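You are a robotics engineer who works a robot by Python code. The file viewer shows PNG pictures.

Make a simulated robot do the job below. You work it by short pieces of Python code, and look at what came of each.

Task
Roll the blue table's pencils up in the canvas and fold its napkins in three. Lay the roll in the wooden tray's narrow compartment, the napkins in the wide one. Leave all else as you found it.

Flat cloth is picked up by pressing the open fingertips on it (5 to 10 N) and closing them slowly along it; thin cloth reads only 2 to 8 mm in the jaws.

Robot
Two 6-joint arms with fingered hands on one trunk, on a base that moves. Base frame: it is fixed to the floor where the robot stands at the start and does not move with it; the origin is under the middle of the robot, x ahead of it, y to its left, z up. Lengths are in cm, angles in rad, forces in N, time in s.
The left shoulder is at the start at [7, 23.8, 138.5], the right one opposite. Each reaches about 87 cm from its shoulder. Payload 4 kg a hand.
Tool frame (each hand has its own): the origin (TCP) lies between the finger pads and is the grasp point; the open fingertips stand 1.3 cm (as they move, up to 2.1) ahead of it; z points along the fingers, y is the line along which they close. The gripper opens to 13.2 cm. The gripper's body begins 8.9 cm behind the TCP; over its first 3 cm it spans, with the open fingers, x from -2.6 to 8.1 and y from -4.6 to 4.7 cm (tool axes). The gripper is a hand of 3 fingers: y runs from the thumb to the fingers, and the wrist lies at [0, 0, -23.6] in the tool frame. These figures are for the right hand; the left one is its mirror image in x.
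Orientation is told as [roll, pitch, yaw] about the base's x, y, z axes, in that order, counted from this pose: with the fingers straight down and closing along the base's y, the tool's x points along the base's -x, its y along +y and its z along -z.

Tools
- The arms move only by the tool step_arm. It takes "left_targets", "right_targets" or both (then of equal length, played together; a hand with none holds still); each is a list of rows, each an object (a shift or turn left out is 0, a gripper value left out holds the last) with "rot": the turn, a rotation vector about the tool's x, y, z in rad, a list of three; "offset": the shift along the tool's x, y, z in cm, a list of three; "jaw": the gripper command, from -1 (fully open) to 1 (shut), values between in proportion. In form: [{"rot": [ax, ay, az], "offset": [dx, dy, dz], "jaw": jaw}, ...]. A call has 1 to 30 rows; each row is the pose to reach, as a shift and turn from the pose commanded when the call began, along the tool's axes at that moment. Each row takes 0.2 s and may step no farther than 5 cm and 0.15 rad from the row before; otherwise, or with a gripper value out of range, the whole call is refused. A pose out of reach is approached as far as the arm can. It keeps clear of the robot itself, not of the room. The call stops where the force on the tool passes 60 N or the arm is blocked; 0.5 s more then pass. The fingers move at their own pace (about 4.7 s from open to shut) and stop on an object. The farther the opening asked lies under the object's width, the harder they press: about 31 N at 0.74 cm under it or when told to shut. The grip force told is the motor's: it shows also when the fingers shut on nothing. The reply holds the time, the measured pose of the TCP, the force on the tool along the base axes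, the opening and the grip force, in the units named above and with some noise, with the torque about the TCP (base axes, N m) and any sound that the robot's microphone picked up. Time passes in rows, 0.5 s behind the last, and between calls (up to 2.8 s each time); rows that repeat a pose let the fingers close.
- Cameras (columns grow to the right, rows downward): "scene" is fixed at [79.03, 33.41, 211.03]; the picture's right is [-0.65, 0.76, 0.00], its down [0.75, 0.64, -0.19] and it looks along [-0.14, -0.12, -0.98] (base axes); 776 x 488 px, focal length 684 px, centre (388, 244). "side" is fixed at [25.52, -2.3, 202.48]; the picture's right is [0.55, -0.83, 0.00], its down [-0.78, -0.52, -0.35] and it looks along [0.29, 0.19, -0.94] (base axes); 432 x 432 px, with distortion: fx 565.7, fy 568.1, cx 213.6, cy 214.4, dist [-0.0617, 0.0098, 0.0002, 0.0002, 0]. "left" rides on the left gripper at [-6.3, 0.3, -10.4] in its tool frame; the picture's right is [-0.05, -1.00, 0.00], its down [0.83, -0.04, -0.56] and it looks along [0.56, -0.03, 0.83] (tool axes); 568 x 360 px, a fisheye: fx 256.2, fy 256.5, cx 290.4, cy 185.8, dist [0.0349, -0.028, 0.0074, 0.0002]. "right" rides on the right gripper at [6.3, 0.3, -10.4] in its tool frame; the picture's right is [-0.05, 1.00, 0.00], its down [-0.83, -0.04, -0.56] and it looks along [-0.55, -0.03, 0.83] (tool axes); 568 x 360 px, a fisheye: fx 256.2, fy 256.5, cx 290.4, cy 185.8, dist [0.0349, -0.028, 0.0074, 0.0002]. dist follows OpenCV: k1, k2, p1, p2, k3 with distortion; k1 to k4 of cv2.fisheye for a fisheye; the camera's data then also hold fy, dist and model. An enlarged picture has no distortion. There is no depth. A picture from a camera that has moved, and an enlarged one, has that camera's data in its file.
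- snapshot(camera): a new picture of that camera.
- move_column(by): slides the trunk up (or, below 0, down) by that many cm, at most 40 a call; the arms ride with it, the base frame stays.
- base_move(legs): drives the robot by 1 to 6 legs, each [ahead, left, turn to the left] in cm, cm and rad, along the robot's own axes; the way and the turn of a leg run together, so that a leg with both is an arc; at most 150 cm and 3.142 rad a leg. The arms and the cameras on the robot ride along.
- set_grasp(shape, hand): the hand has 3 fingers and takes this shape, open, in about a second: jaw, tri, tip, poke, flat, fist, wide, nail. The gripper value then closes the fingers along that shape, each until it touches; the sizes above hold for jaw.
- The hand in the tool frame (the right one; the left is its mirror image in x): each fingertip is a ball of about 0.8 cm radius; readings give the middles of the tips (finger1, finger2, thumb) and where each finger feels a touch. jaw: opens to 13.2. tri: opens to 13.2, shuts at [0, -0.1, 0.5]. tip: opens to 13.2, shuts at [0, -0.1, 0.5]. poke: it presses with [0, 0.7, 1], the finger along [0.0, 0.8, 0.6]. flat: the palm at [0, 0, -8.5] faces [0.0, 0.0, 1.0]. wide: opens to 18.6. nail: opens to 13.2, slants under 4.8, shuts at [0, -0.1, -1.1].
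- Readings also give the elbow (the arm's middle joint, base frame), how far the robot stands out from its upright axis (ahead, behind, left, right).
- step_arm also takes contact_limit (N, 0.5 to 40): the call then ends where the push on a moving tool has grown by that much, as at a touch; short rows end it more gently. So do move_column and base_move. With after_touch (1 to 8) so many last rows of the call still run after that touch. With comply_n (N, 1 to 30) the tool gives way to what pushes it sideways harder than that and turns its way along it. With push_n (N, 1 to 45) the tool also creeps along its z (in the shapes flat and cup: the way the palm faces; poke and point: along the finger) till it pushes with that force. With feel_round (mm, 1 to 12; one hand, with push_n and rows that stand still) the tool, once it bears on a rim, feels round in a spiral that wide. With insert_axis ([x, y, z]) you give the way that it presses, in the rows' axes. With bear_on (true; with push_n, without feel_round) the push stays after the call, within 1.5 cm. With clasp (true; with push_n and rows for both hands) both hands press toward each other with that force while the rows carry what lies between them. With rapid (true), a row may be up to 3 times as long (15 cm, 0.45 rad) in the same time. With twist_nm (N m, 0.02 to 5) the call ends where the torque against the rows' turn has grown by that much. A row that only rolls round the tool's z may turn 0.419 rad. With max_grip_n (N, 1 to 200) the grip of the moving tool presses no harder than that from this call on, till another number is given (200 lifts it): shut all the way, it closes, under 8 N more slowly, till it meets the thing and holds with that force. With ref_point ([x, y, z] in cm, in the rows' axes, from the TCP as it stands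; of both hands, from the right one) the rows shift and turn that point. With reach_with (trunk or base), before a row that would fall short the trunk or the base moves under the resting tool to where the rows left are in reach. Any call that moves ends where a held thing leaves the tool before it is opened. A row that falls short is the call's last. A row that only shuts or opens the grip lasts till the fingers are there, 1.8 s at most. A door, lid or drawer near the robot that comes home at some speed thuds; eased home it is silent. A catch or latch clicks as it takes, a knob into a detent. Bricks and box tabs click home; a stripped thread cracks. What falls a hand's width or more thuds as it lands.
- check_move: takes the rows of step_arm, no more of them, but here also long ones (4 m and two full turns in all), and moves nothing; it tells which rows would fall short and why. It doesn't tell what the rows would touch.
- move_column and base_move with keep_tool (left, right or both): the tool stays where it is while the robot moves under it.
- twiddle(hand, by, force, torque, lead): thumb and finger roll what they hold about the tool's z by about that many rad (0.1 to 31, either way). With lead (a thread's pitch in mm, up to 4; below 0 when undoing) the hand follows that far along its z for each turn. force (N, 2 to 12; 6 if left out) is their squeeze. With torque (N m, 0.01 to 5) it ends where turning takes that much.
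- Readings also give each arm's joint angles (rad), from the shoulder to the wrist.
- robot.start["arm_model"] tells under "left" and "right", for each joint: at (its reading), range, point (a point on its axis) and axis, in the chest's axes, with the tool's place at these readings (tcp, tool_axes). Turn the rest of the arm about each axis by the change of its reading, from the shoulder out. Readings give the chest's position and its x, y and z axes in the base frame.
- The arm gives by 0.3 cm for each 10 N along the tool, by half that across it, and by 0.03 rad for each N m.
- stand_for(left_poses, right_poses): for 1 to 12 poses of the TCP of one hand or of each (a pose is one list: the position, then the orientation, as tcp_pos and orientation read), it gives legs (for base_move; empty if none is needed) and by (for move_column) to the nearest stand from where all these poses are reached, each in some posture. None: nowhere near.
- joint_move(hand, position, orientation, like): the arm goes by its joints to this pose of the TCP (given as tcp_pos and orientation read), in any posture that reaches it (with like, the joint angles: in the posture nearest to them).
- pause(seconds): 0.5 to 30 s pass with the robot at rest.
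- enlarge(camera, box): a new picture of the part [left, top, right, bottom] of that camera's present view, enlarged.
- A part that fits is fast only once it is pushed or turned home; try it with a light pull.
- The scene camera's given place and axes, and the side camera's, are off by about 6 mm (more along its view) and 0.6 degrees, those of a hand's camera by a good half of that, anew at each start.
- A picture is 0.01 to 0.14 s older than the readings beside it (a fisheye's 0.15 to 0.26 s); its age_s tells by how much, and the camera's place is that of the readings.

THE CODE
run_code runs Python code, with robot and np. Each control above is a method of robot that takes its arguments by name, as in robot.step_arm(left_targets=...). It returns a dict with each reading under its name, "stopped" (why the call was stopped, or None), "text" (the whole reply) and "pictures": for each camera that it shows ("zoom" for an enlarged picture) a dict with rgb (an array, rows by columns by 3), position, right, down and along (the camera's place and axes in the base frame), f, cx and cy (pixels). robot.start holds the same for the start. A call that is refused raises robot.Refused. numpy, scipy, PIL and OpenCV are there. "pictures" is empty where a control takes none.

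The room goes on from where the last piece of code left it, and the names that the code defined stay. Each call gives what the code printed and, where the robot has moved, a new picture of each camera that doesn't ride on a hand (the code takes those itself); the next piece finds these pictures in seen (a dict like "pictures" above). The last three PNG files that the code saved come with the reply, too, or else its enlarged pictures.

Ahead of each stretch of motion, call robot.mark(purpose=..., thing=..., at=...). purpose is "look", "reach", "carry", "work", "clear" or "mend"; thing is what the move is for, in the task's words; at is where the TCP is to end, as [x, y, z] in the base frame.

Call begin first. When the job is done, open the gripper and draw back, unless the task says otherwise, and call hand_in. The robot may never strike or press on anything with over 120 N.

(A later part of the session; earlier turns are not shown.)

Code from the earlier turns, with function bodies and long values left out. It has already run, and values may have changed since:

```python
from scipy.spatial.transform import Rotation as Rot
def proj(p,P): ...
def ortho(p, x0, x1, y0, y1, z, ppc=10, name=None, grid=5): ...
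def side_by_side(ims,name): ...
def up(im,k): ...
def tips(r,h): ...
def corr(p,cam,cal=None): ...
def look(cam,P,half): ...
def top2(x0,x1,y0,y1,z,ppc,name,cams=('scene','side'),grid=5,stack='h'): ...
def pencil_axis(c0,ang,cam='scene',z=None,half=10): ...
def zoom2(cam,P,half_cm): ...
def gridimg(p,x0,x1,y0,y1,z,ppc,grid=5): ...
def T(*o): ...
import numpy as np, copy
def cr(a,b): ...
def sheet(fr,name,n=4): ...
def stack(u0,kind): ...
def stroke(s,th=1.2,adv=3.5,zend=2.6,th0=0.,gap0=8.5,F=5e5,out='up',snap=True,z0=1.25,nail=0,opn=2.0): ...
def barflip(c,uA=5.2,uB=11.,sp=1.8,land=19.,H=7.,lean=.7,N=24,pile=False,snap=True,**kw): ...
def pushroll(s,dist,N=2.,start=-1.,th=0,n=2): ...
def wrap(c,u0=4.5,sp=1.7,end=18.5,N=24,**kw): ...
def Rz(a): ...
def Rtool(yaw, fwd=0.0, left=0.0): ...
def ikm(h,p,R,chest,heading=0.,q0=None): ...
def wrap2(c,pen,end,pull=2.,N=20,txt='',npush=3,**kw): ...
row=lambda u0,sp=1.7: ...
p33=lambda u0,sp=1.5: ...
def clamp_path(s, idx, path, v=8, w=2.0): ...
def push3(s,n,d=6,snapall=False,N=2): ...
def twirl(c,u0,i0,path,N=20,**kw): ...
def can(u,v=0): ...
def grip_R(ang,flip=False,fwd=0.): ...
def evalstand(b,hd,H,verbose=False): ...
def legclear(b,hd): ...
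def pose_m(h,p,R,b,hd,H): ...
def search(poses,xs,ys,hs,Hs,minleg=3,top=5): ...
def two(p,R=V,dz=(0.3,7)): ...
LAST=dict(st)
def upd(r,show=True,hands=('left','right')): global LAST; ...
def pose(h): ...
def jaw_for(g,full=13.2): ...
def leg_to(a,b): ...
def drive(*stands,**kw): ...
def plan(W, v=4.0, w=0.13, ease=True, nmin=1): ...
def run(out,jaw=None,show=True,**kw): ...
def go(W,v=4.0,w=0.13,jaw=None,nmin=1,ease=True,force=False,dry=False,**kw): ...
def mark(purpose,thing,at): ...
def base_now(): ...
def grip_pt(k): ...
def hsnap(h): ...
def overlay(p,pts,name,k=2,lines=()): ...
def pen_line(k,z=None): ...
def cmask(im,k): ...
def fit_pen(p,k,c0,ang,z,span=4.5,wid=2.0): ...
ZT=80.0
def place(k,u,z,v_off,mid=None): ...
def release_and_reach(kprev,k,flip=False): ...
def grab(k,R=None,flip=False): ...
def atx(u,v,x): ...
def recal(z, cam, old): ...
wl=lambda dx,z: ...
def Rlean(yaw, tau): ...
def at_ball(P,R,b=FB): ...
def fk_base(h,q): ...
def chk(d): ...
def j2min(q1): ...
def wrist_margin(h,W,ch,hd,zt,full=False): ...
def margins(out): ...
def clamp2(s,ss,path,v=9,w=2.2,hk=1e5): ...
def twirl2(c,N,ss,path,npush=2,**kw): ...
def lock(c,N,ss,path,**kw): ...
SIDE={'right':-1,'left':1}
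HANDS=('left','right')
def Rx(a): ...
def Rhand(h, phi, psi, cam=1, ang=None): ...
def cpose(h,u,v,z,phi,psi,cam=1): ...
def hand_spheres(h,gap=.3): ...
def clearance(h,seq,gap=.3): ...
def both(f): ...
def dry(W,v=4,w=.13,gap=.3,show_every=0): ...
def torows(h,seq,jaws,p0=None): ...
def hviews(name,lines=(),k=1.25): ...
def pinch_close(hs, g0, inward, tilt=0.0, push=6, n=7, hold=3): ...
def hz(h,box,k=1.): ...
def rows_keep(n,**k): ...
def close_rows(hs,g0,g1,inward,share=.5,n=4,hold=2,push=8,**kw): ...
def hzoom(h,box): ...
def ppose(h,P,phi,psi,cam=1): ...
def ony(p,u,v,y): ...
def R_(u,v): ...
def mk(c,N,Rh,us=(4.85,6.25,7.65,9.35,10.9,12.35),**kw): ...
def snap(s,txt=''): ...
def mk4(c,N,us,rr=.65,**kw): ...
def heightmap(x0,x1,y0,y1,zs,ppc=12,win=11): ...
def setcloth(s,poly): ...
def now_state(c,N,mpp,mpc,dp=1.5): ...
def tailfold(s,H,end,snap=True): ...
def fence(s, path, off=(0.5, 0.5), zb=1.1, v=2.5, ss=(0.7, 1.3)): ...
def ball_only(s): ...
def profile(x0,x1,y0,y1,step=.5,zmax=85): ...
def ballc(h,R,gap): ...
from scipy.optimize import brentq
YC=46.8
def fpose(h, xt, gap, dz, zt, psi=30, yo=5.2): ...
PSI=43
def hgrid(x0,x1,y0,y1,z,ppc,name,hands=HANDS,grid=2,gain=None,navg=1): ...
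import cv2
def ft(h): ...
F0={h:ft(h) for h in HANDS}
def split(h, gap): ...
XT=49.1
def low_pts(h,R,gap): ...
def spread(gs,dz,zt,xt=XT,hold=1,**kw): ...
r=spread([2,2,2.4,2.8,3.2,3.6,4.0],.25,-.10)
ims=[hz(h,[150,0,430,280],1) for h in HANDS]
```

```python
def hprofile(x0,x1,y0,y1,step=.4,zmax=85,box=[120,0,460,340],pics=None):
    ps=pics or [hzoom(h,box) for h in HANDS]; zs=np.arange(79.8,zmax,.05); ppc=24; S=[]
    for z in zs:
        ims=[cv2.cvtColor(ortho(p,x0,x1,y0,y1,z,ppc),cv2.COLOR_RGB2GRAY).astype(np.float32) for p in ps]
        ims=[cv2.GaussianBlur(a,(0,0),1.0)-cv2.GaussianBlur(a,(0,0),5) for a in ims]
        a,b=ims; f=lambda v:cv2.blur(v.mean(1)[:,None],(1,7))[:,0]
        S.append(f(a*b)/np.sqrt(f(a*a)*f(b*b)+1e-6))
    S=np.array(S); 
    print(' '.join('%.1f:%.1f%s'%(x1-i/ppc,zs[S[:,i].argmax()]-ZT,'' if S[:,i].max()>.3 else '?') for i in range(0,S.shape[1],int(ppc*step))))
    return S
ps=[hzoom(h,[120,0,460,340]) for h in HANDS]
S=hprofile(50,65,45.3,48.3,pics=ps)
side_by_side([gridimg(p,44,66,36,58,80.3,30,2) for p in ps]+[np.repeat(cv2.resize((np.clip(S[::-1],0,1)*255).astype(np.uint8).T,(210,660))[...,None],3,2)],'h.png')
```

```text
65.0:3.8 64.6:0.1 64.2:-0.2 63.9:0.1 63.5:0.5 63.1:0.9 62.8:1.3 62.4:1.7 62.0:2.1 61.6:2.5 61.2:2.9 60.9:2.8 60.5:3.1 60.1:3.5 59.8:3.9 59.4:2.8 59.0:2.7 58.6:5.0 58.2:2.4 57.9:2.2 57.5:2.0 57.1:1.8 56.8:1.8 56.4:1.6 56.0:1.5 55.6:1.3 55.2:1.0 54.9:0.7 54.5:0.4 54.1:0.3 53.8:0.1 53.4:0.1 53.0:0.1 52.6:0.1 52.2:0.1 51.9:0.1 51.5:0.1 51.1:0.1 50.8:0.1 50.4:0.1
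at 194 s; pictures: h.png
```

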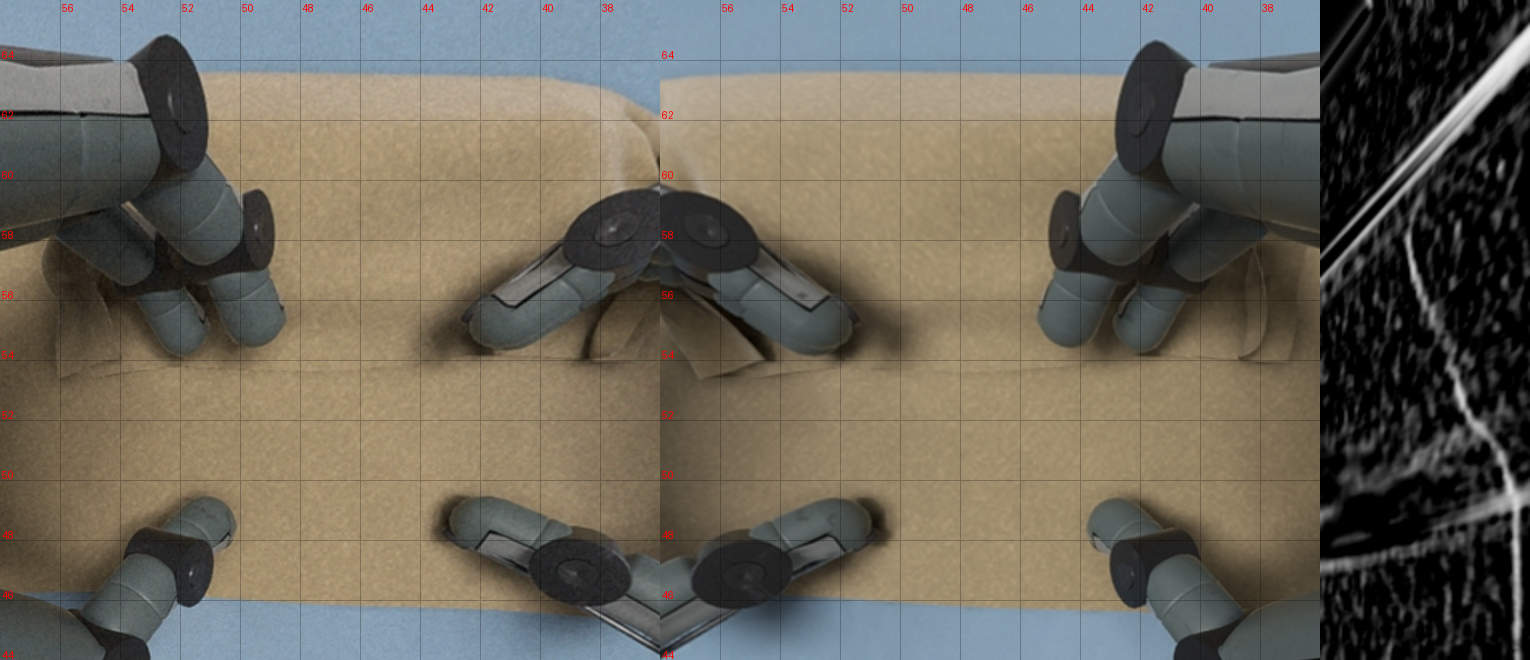

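```python
r=spread([4.3,4.7,5.1,5.5,5.9],.17,-.08)
ps=[hzoom(h,[100,0,480,360]) for h in HANDS]
S=hprofile(53,66,45.5,48.1,pics=ps)
side_by_side([gridimg(p,44,66,36,58,80.3,30,2) for p in ps]+[np.repeat(cv2.resize((np.clip(S[::-1],0,1)*255).astype(np.uint8).T,(210,660))[...,None],3,2)],'h.png')
ims=[hz(h,[130,0,450,320],1) for h in HANDS]; side_by_side([up(i,1.4) for i in ims],'h1.png')
profile(53,67,45,48.6)
```

```text
l [52.86, 51.41, 81.85] [0.161, -0.74, -1.681] F [0.6, -1.7, 5.7] gap 6.12 grip 0.0
r [52.91, 42.13, 81.88] [0.167, 0.749, -1.457] F [1.7, -0.4, 6.8] gap 6.12 grip 0.0
   left_touch: [-, -, [0.46, -4.51, 1.39]] | right_touch: [-, -, [-0.52, -4.53, 1.37]] | left joints allow a turn about the tool's z of: [2.793, -2.967] | right joints allow a turn about the tool's z of: [2.967, -2.967]
left (array([ 2. , -1.3,  6. ]), np.float64(6.5), np.float64(-0.5)) [[56.49, 50.16, 82.66], [56.81, 51.92, 81.09], [48.96, 51.14, 81.1]]
right (array([ 1.7, -1.2,  7.1]), np.float64(7.6), np.float64(-0.5)) [[56.56, 43.36, 82.82], [56.81, 41.62, 81.17], [48.87, 42.37, 81.08]]
66.0:-0.1 65.6:0.4 65.2:0.8 64.9:1.1 64.5:1.5 64.1:1.9 63.8:2.2 63.4:2.6 63.0:3.0 62.6:3.3 62.2:3.7 61.9:4.1 61.5:4.5 61.1:4.7 60.8:5.0 60.4:2.3 60.0:2.2 59.6:2.0 59.2:1.9 58.9:1.8 58.5:1.6 58.1:1.5 57.8:1.3 57.4:1.1 57.0:1.8 56.6:0.4 56.2:0.2 55.9:-0.1 55.5:0.6 55.1:5.0 54.8:0.1 54.4:0.1 54.0:4.9 53.6:0.1 53.2:0.1
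67.0:3.7 66.5:3.8 66.0:3.9 65.5:2.8 65.0:0.7 64.5:0.7? 64.0:1.8 63.5:2.1 63.0:2.3 62.5:2.6 62.0:2.8 61.5:2.8 61.0:2.6 60.5:2.4 60.0:2.2 59.5:1.9 59.0:1.8 58.5:1.7 58.0:1.5 57.5:1.0 57.0:0.6 56.5:0.4 56.0:0.2 55.5:0.1? 55.0:0.1 54.5:0.1? 54.0:0.1 53.5:0.1
at 196 s; pictures: scene, side, h.png, h1.png
```

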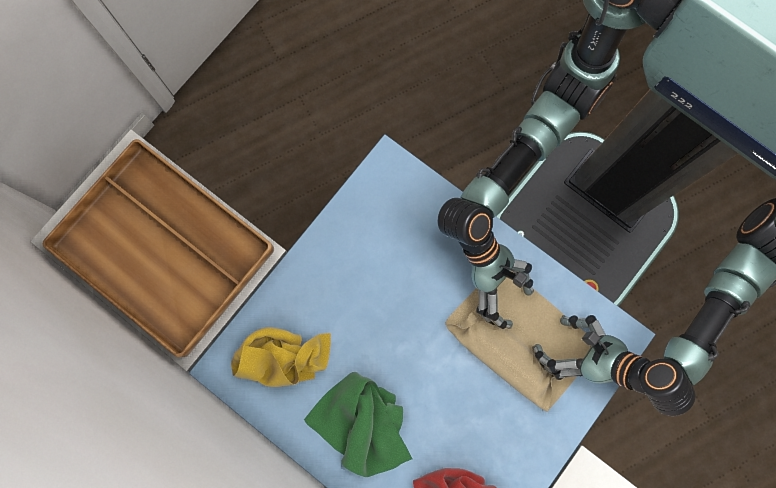

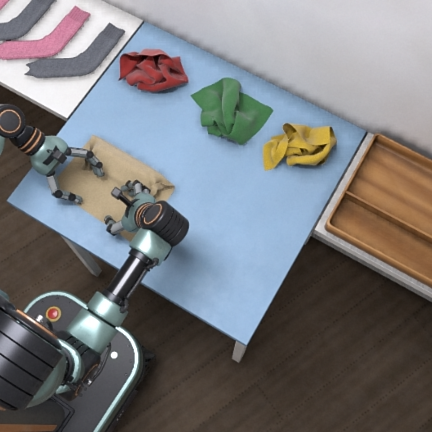

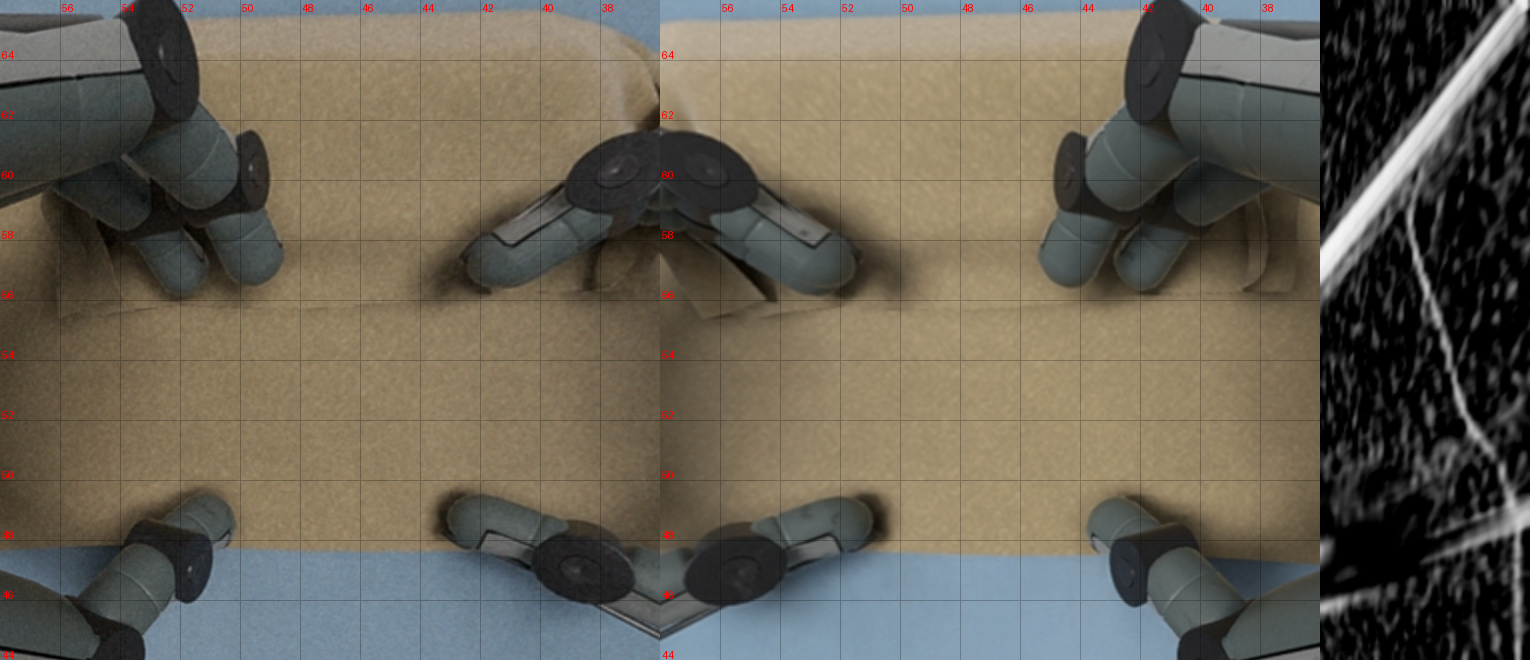

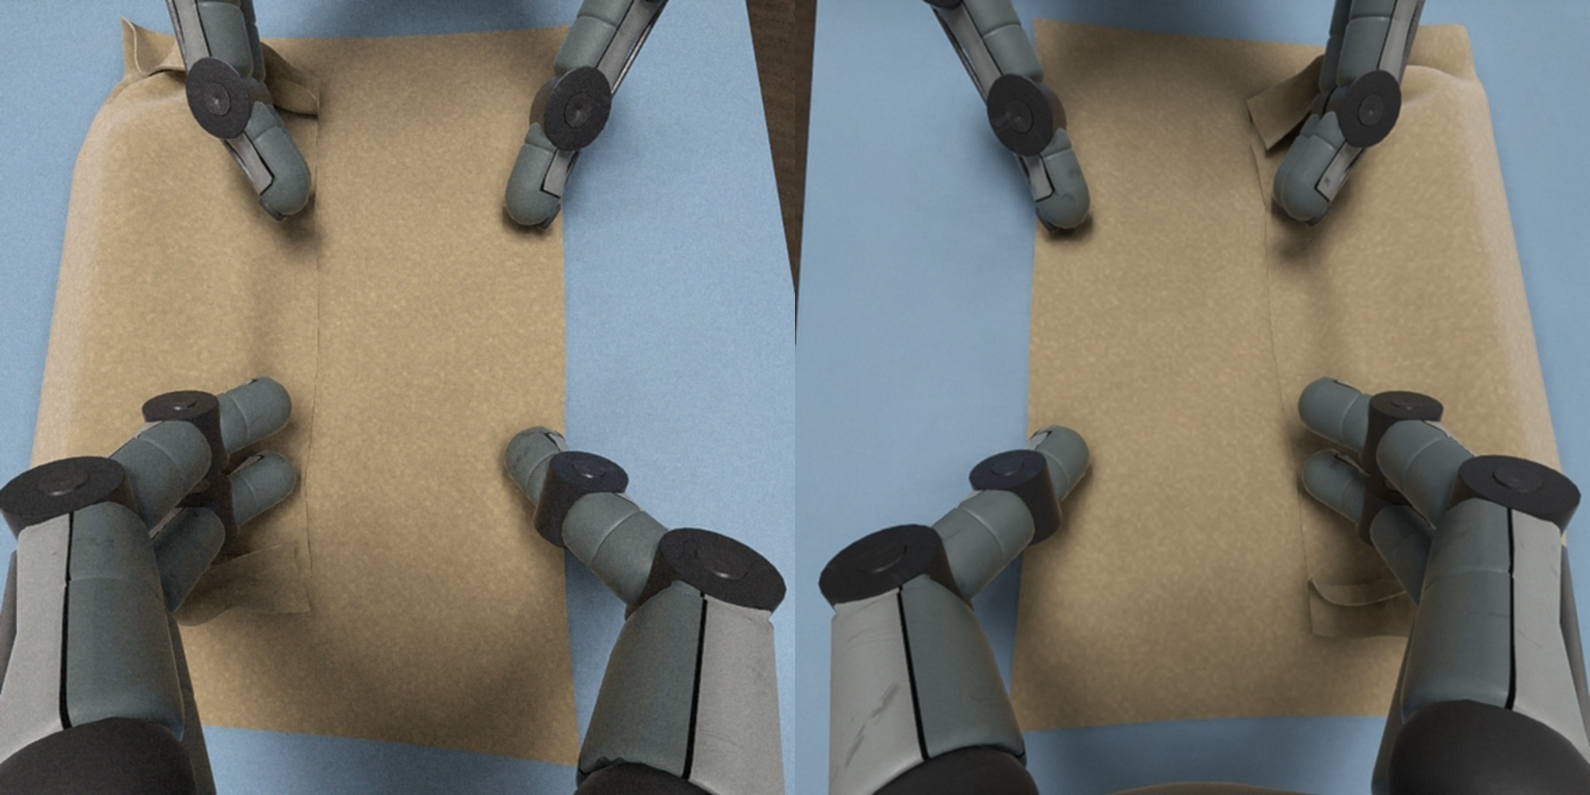

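```python
def spread2(steps,**kw):
    args={}; seqs={}
    for h in HANDS:
        seqs[h]=[fpose(h,xt,g,dz,zt,psi)[:2] for xt,g,dz,zt,psi in steps]
        args[h+'_targets']=torows(h,seqs[h],[jaw_for(s[1]-.15) for s in steps])
    if kw.pop('dry',False):
        print(margins(seqs)); print(robot.check_move(**args)['text'][:400]); 
        for h in HANDS: print(clearance(h,seqs[h],steps[-1][1])[:,:2].round(2).tolist())
        return
    r=upd(robot.step_arm(**args,**kw))
    for h in HANDS: print(h,split(h,steps[-1][1]),tips(r,h).round(2).tolist())
    return r
st=[(48.95,6.1,.25,-.03,48),(48.95,6.1,.35,-.03,54.5),(48.95,6.1,.42,-.06,60),(48.95,6.1,.42,-.09,60)]+[(48.95,g,.42,-.09,60) for g in(6.5,6.9,7.3,7.7,7.7)]
spread2(st,dry=True)
for h in HANDS:
    p,R,th,fb=fpose(h,48.95,7.7,.42,-.09,60); print([(p+b).round(2) for b in ballc(h,R,7.7)],np.degrees(th))
```

```text
{'left': (0.11, 0, 0.0, [0.04, 0.03, 0.0, 1.43, 1.09, -1.47, -0.23]), 'right': (0.13, 0, 0.0, [0.0, 0.06, 0.0, 1.46, 1.12, -1.44, -0.21])}
every row is in reach
left fingertips at the last pose, as now bent (base frame): [[57.1, 50.9, 82.8], [57.5, 52.1, 80.8], [49.6, 51.6, 80.7]]
right fingertips at the last pose, as now bent (base frame): [[57.1, 42.8, 82.7], [57.5, 41.6, 80.7], [49.5, 42.1, 80.6]]
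[[0.01, 8.0], [-0.05, 8.0], [-0.13, 8.0], [-0.16, 8.0], [-0.12, 8.0], [-0.09, 8.0], [-0.07, 8.0], [-0.04, 8.0], [-0.04, 8.0]]
[[0.01, 8.0], [-0.05, 8.0], [-0.13, 8.0], [-0.16, 8.0], [-0.12, 8.0], [-0.09, 8.0], [-0.07, 8.0], [-0.04, 8.0], [-0.04, 8.0]]
[array([48.95, 51.47, 80.83]), array([58.36, 52.  , 81.13]), array([58.05, 50.8 , 83.19])] 8.39087467212003
[array([48.95, 42.13, 80.83]), array([58.05, 42.8 , 83.19]), array([58.36, 41.6 , 81.13])] 8.390874672120036
at 196 s; pictures: scene, side
```

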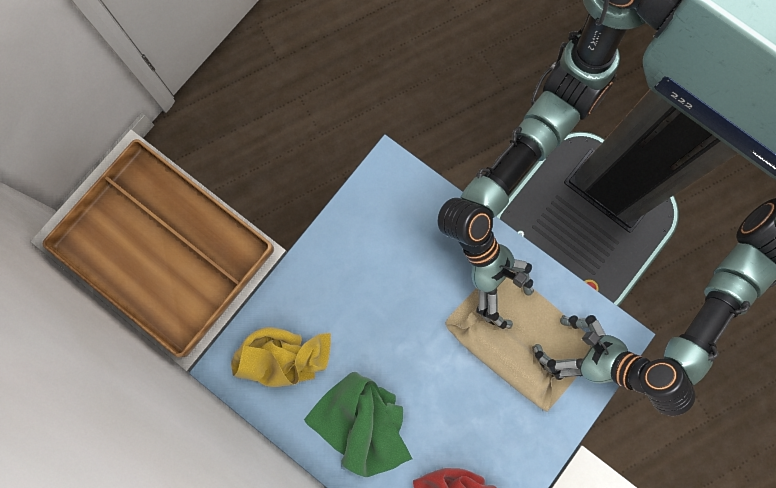

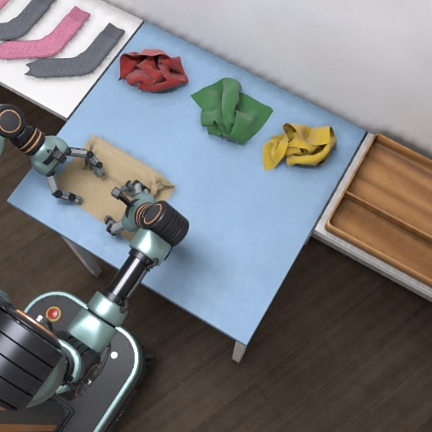

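```python
st=[(48.95,6.1,.25,-.03,48),(48.95,6.1,.35,-.03,54.5),(48.95,6.1,.42,-.06,60),(48.95,6.1,.42,-.09,60)]+[(48.95,g,.42,-.09,60) for g in(6.5,6.9,7.3,7.3)]
r=spread2(st)
def canvas_view():
    ps=[hzoom(h,[100,0,480,360]) for h in HANDS]
    side_by_side([gridimg(p,44,68,35,59,80.2,30,2) for p in ps],'h.png')
    ims=[hz(h,[120,0,460,340],1) for h in HANDS]; side_by_side([up(i,1.4) for i in ims],'h1.png')
    profile(54,68,45.2,48.4)
canvas_view()
```

```text
l [53.4, 51.8, 81.82] [0.29, -1.035, -1.822] F [-0.7, -1.6, 7.1] gap 7.33 grip 0.1
r [53.41, 41.79, 81.86] [0.295, 1.03, -1.321] F [1.9, 1.4, 9.4] gap 7.26 grip 0.1
   left_touch: [-, -, [0.47, -5.16, 1.21]] | right_touch: [-, -, [-0.53, -5.11, 1.26]] | left joints allow a turn about the tool's z of: [2.618, -3.142] | right joints allow a turn about the tool's z of: [3.142, -2.793]
left (array([ 0.7, -1.2,  7.4]), np.float64(7.7), np.float64(-0.3)) [[57.61, 50.82, 83.26], [58.15, 51.95, 81.2], [48.91, 51.46, 80.99]]
right (array([1.9, 0.6, 9.7]), np.float64(9.1), np.float64(0.6)) [[57.56, 42.8, 83.32], [57.93, 41.65, 81.27], [48.89, 42.22, 81.07]]
Traceback (most recent call last):
  File "code72", line 12, in profile
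    zs=np.arange(79.7,zmax,.1); Hm,Cf,S=heightmap(x0,x1,y0,y1,zs,ppc=16,win=7); prof=S[:,:,8:-8].mean(2)
                                        ~~~~~~~~~^^^^^^^^^^^^^^^^^^^^^^^^^^^^^
  File "code69", line 8, in heightmap
    P=[(x0+x1)/2,(y0+y1)/2,ZT+1]; half=np.hypot(x1-x0,y1-y0)/2*.95; a=look('scene',P,half); b=look('side',P,half); S=[]
                                                                      ~~~~^^^^^^^^^^^^^^^^
  File "code8", line 3, in look
    return corr(zoom(cam,P,half),cam)
                ~~~~^^^^^^^^^^^^
  File "code4", line 5, in zoom
    base=st['pictures'][cam] if cam in('scene','side') else robot.snapshot(camera=cam)['pictures'][cam]
         ~~^^^^^^^^^^^^
TypeError: list indices must be integers or slices, not str
at 198 s; pictures: scene, side, h.png, h1.png
```

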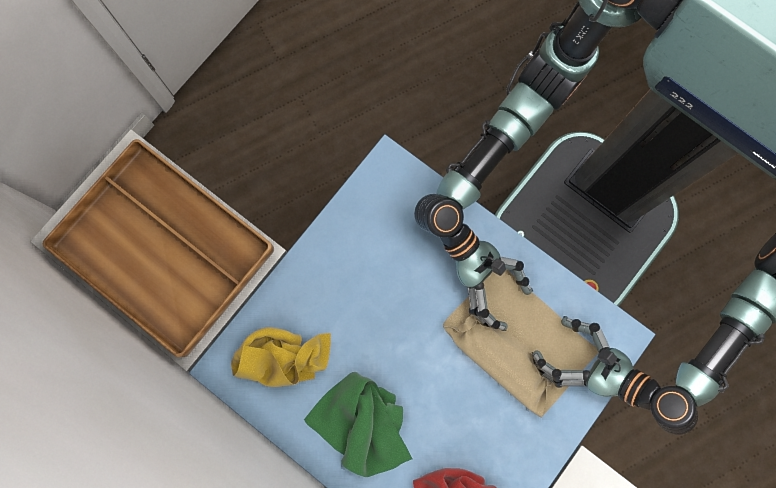

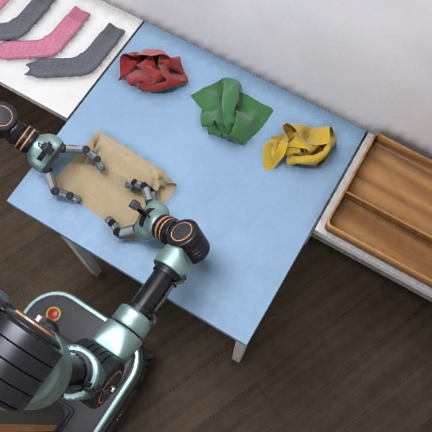

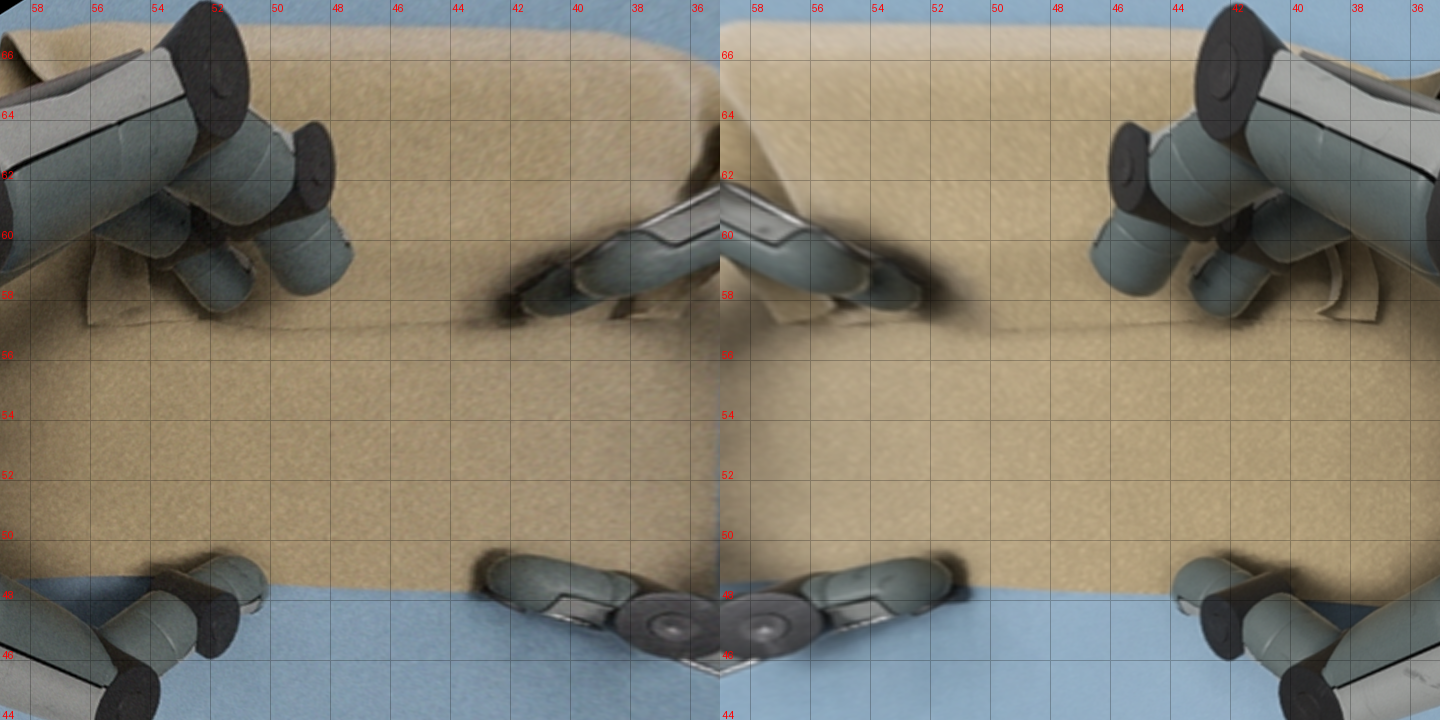

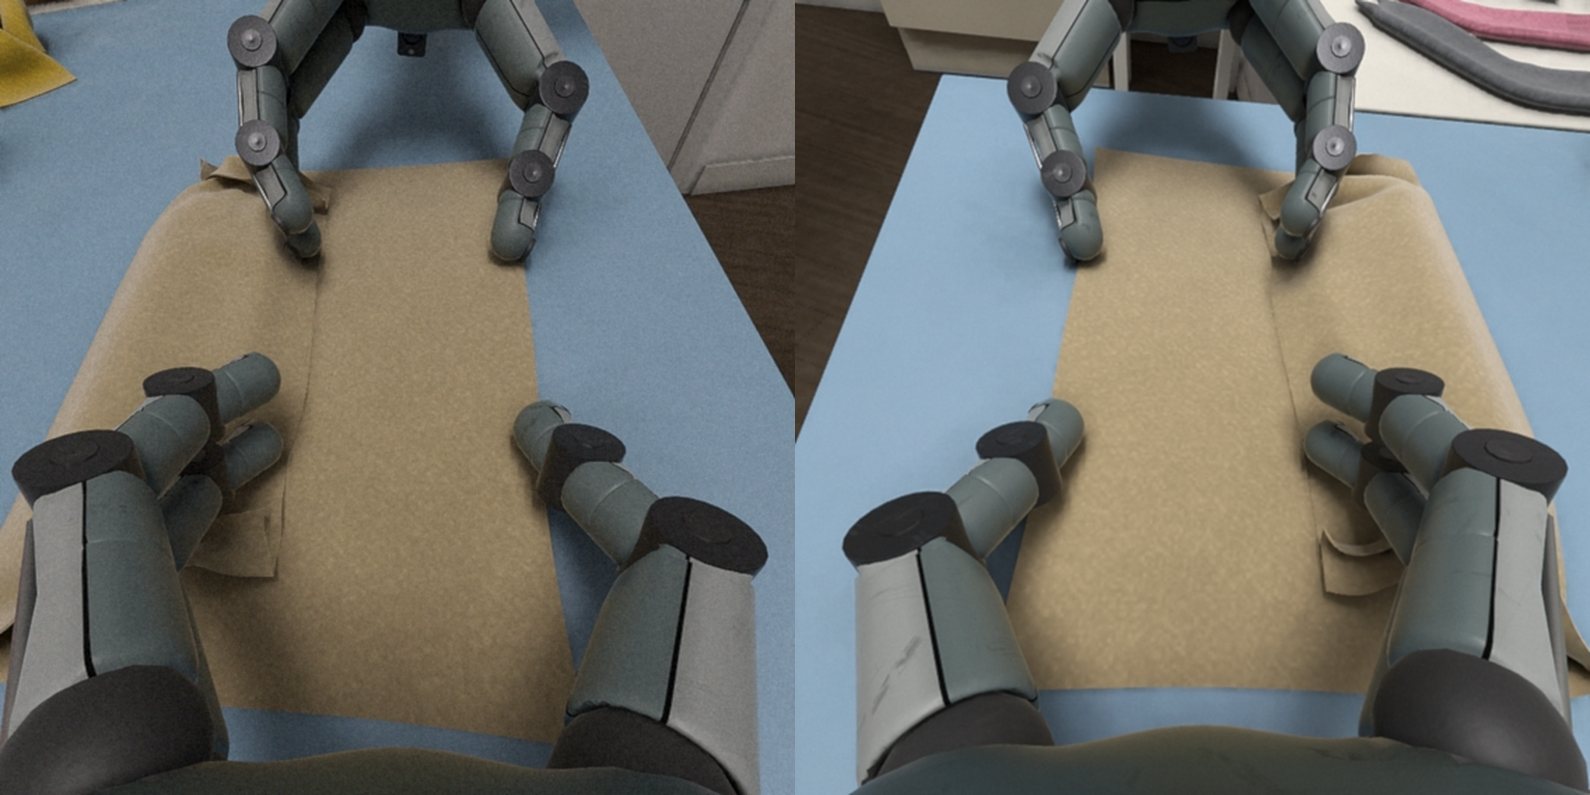

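```python
st=robot.start
profile(54,68,45.2,48.4)
ims=[]
for h,o in(('left','right'),('right','left')):
    T=tips(LAST,o)
    for P in(T[2],T[1] if T[1][2]<T[0][2] else T[0]):
        p=hsnap(h); u,v=proj(p,np.array([P-[0,0,.4]]))[0]; ims.append(cv2.resize(hz(h,[int(u-28),int(v-28),int(u+28),int(v+28)]),(420,420)))
side_by_side(ims,'h.png')
top2(44,70,30,64,81.5,23,'t.png')
```

```text
68.0:3.5 67.5:3.5 67.0:3.6 66.5:2.2 66.0:0.8 65.5:0.7? 65.0:1.9 64.5:2.2 64.0:2.5 63.5:2.7 63.0:2.8 62.5:2.7 62.0:2.5 61.5:2.3 61.0:2.0 60.5:1.8 60.0:1.7 59.5:1.6 59.0:1.4 58.5:0.9 58.0:0.7 57.5:0.3 57.0:0.1 56.5:0.1 56.0:0.1 55.5:0.1 55.0:0.1 54.5:0.1
at 198 s; pictures: h.png, t.png
```

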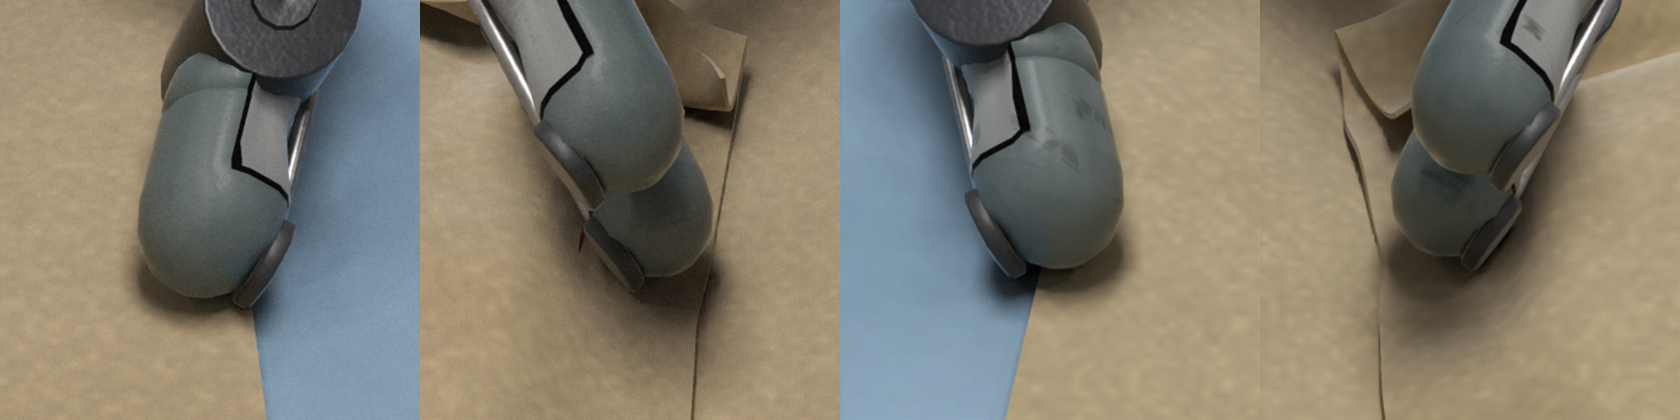

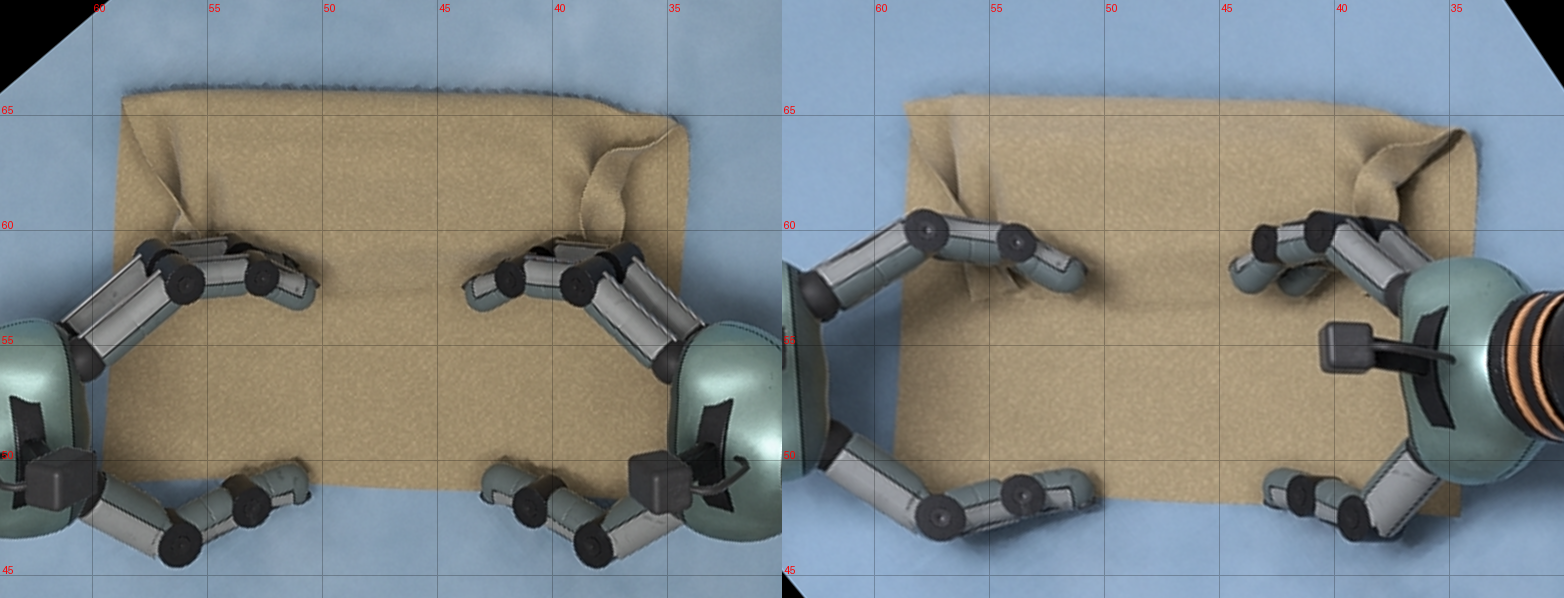

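```python
def gpose(h,xf,zf,zth,gap,psi=60,yo=5.2):
    # outer finger ball centre at (xf, zf), thumb ball centre at height zth (heights over the table)
    def Rof(th): return Rot.from_rotvec([0,-th,0]).as_matrix()@Rhand(h,90,psi,1,ang=0)
    def f(th):
        B=ballc(h,Rof(th),gap); return min(B[1][2],B[2][2])-B[0][2]-(zf-zth)
    th=brentq(f,-.9,.9); R=Rof(th); B=ballc(h,R,gap); i=1 if B[1][2]<B[2][2] else 2
    return np.array([xf,YC+SIDE[h]*yo,ZT+zf])-B[i],R
XR={'left':67.25,'right':67.05}
W={h:[gpose(h,57.7,2.2,1.9,7.5),gpose(h,60.2,4.3,3.0,7.7),gpose(h,65.2,4.3,3.0,7.9),gpose(h,XR[h],2.6,2.0,7.95),gpose(h,XR[h],1.12,1.2,7.95)] for h in HANDS}
out=dry(W,v=2.5,gap=7.9)
for h in HANDS:
    p,R=W[h][-1]; print([(p+b).round(2) for b in ballc(h,R,7.95)])
```

```text
rows 7 knots [1 2 4 5 6] {'left': (0.19, 4, 0.01, [0.36, 0.02, 0.0, 1.01, 1.08, -1.45, -0.28]), 'right': (0.21, 5, 0.01, [0.31, 0.05, 0.0, 1.08, 1.11, -1.44, -0.24])}
left table clearance at knots [2.1 2.1 2.1 1.  0.3] min 0.26 wall 30.7
right table clearance at knots [2.1 2.1 2.1 1.  0.3] min 0.26 wall 31.5
['every row is in reach'] 
[array([57.59, 51.47, 81.2 ]), array([67.25, 52.  , 81.12]), array([67.03, 50.8 , 83.19])]
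[array([57.39, 42.13, 81.2 ]), array([66.83, 42.8 , 83.19]), array([67.05, 41.6 , 81.12])]
at 198 s; pictures: scene, side
```

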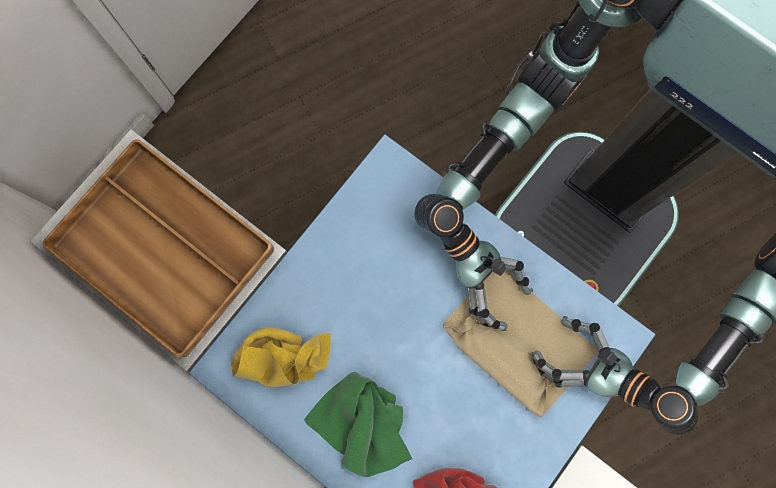

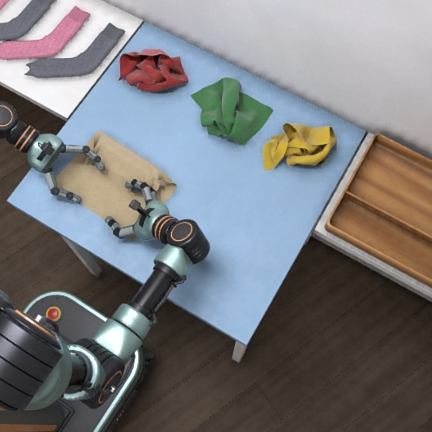

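```python
mark('reach','pencils under the canvas flap',W['right'][-1][0])
r=go(W,v=[1.2,2.2,3,2.2,1.2],jaw=lambda n,kn:[jaw_for(7.15)]*2+[jaw_for(7.95)]*(n-2))
for h in HANDS: print(tips(r,h).round(2).tolist())
F0={h:ft(h) for h in HANDS}
def canvas_view(x0=54,x1=70):
    ims=[hz(h,[120,0,460,340],1) for h in HANDS]; side_by_side([up(i,1.4) for i in ims],'h1.png')
    profile(x0,x1,45.2,48.4)
canvas_view()
```

```text
l [62.25, 51.9, 81.69] [0.211, -1.035, -1.754] F [-1.6, -0.8, 1.3] gap 7.87 grip 0.0
r [62.01, 41.84, 81.66] [0.197, 1.031, -1.393] F [0.0, 1.4, 3.5] gap 7.92 grip 0.1
   left_touch: [-, -, [0.49, -5.35, 1.32]] | right_touch: [-, -, [-0.48, -5.41, 1.33]] | left joints allow a turn about the tool's z of: [2.618, -3.142] | right joints allow a turn about the tool's z of: [3.142, -2.618]
[[66.83, 50.86, 83.04], [67.16, 52.02, 80.93], [57.48, 51.57, 80.91]]
[[66.61, 42.95, 82.87], [66.83, 41.74, 80.82], [57.19, 42.15, 80.97]]
70.0:4.1 69.5:4.2 69.0:4.3 68.5:4.5? 68.0:0.2 67.5:0.2? 67.0:3.1 66.5:2.2 66.0:0.8 65.5:0.8 65.0:2.0 64.5:2.2 64.0:2.5 63.5:2.7 63.0:2.8 62.5:2.8 62.0:2.6 61.5:2.4 61.0:2.1 60.5:1.9 60.0:1.8 59.5:1.6 59.0:1.4 58.5:1.0 58.0:0.7 57.5:0.3 57.0:0.2 56.5:0.2 56.0:0.2 55.5:0.2 55.0:0.2 54.5:0.2
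at 200 s; pictures: scene, side, h1.png
```

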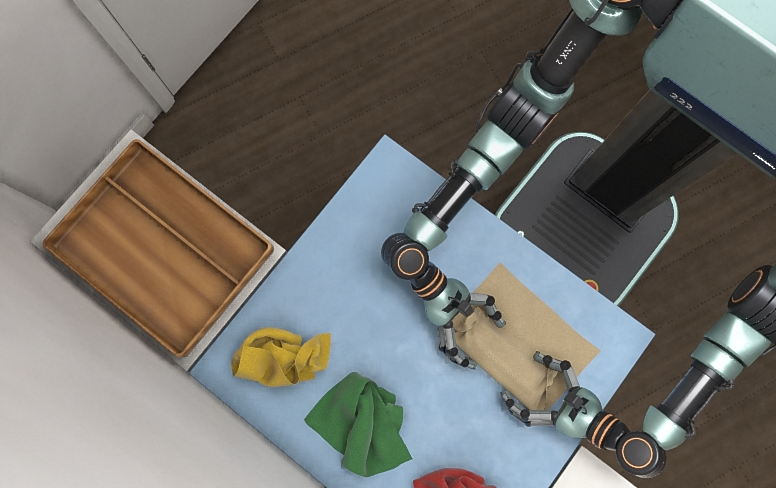

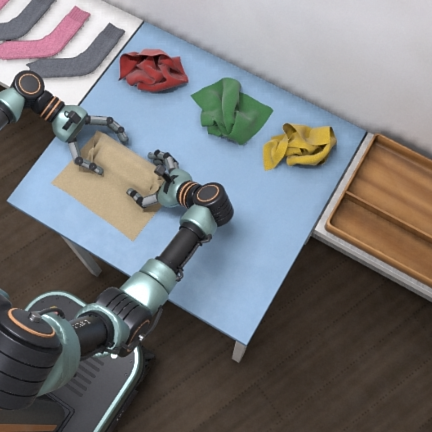

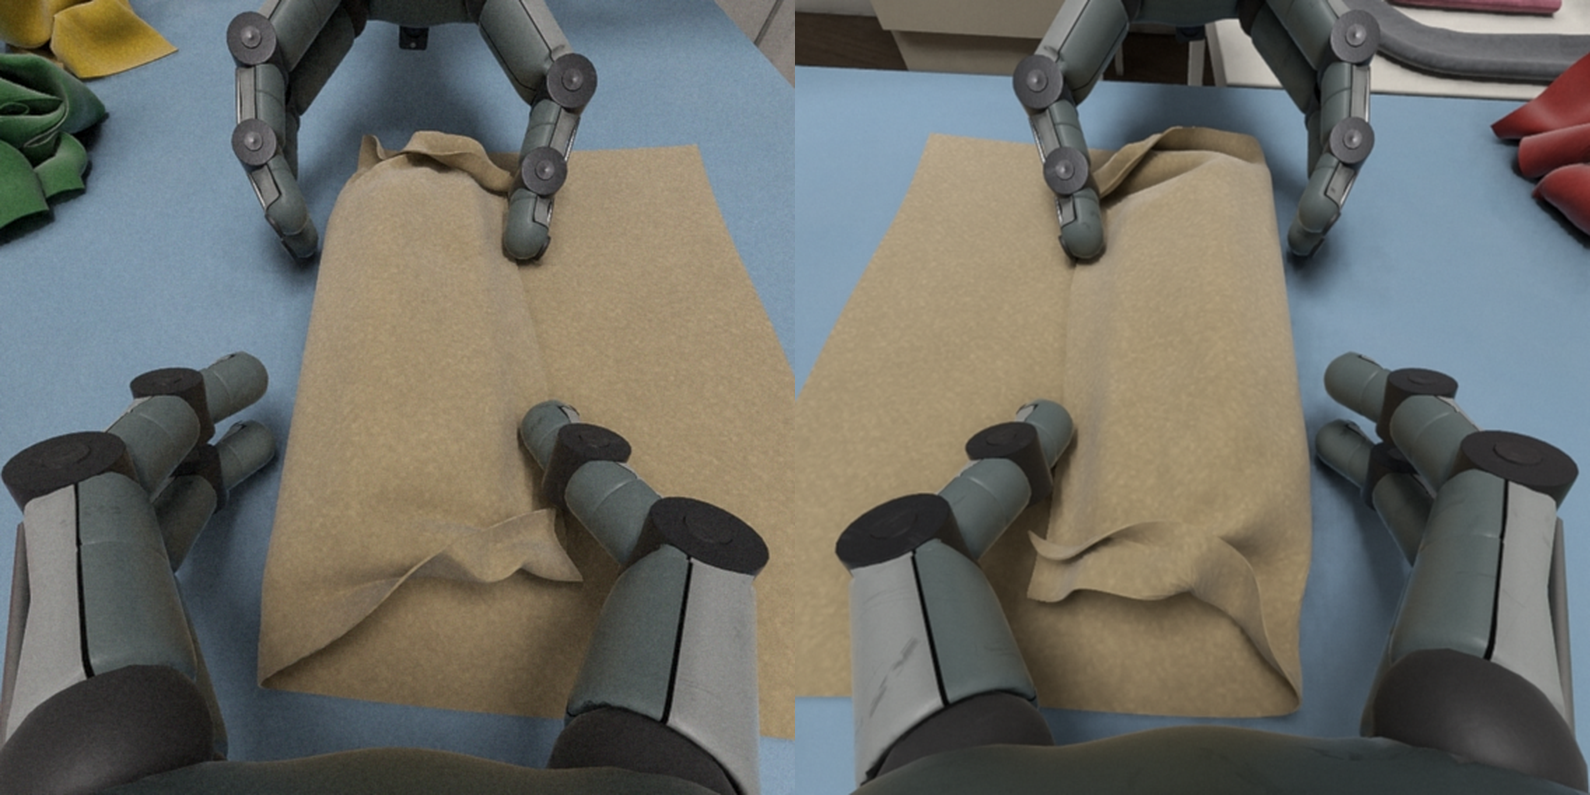

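```python
CMD={}
def setcmd(h,dz=0.):
    p,R=pose(h); CMD[h]=(p+[0,0,dz],R)
def steps(seqs,gaps,show=True,**kw):
    # rows given as absolute poses, counted from the last commanded pose
    args={h+'_targets':torows(h,seqs[h],[None if g is None else jaw_for(g) for g in (gaps[h] if isinstance(gaps,dict) else gaps)],CMD.get(h)) for h in seqs}
    r=upd(robot.step_arm(**args,**kw),show,list(seqs))
    for h in seqs:
        if r.get('stopped') or kw.get('push_n'): setcmd(h)
        else: CMD[h]=seqs[h][-1]
        if show: print('  tips',tips(r,h).round(2).tolist())
    return r
setcmd('left',-.03); setcmd('right',-.08)
XR={'left':66.7,'right':66.5}
plan1=[(.45,1.08,1.12,7.9,7.9),(.2,1.08,1.12,7.45,7.4),(0,1.08,1.12,7.0,6.9),(0,1.08,1.12,7.0,6.5),(0,1.08,1.12,7.0,6.5),(0,1.08,1.4,6.98,6.5),(0,1.08,1.75,6.95,6.5),(0,1.08,2.1,6.85,6.1),(0,1.08,2.45,6.7,6.1),(0,1.08,2.45,6.7,6.1)]
seqs={h:[gpose(h,XR[h]+a,zf,zth,g) for a,zf,zth,g,_ in plan1] for h in HANDS}
mark('work','pencils in the canvas: gather them into a bundle',gpose('right',66.5,1.08,3.2,5.2)[0])
r=steps(seqs,[q[-1] for q in plan1],max_grip_n=3)
canvas_view()
```

```text
l [62.58, 51.82, 82.46] [-0.059, -1.037, -1.52] F [-1.0, -0.1, 0.1] gap 5.43 grip 0.9
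r [62.4, 41.68, 82.48] [-0.061, 1.044, -1.627] F [0.0, 0.9, -0.4] gap 5.4 grip 0.9
   left joints allow a turn about the tool's z of: [2.793, -3.142] | right joints allow a turn about the tool's z of: [3.142, -2.793]
  tips [[66.13, 50.79, 83.1], [66.05, 51.83, 80.98], [58.89, 51.39, 82.35]]
  tips [[65.85, 42.67, 83.1], [65.82, 41.44, 81.12], [58.78, 42.09, 82.43]]
70.0:4.1 69.5:4.1 69.0:4.2 68.5:4.6? 68.0:-0.1 67.5:0.1 67.0:-0.0 66.5:3.8 66.0:2.4 65.5:0.5 65.0:2.1 64.5:2.3 64.0:2.6 63.5:2.9 63.0:3.1 62.5:3.1 62.0:2.1 61.5:2.1 61.0:4.7 60.5:1.7 60.0:2.4 59.5:2.4 59.0:2.1 58.5:1.3 58.0:1.3 57.5:1.3 57.0:0.1 56.5:0.1 56.0:0.2 55.5:0.2 55.0:0.2 54.5:0.2
at 204 s; pictures: scene, side, h1.png
```

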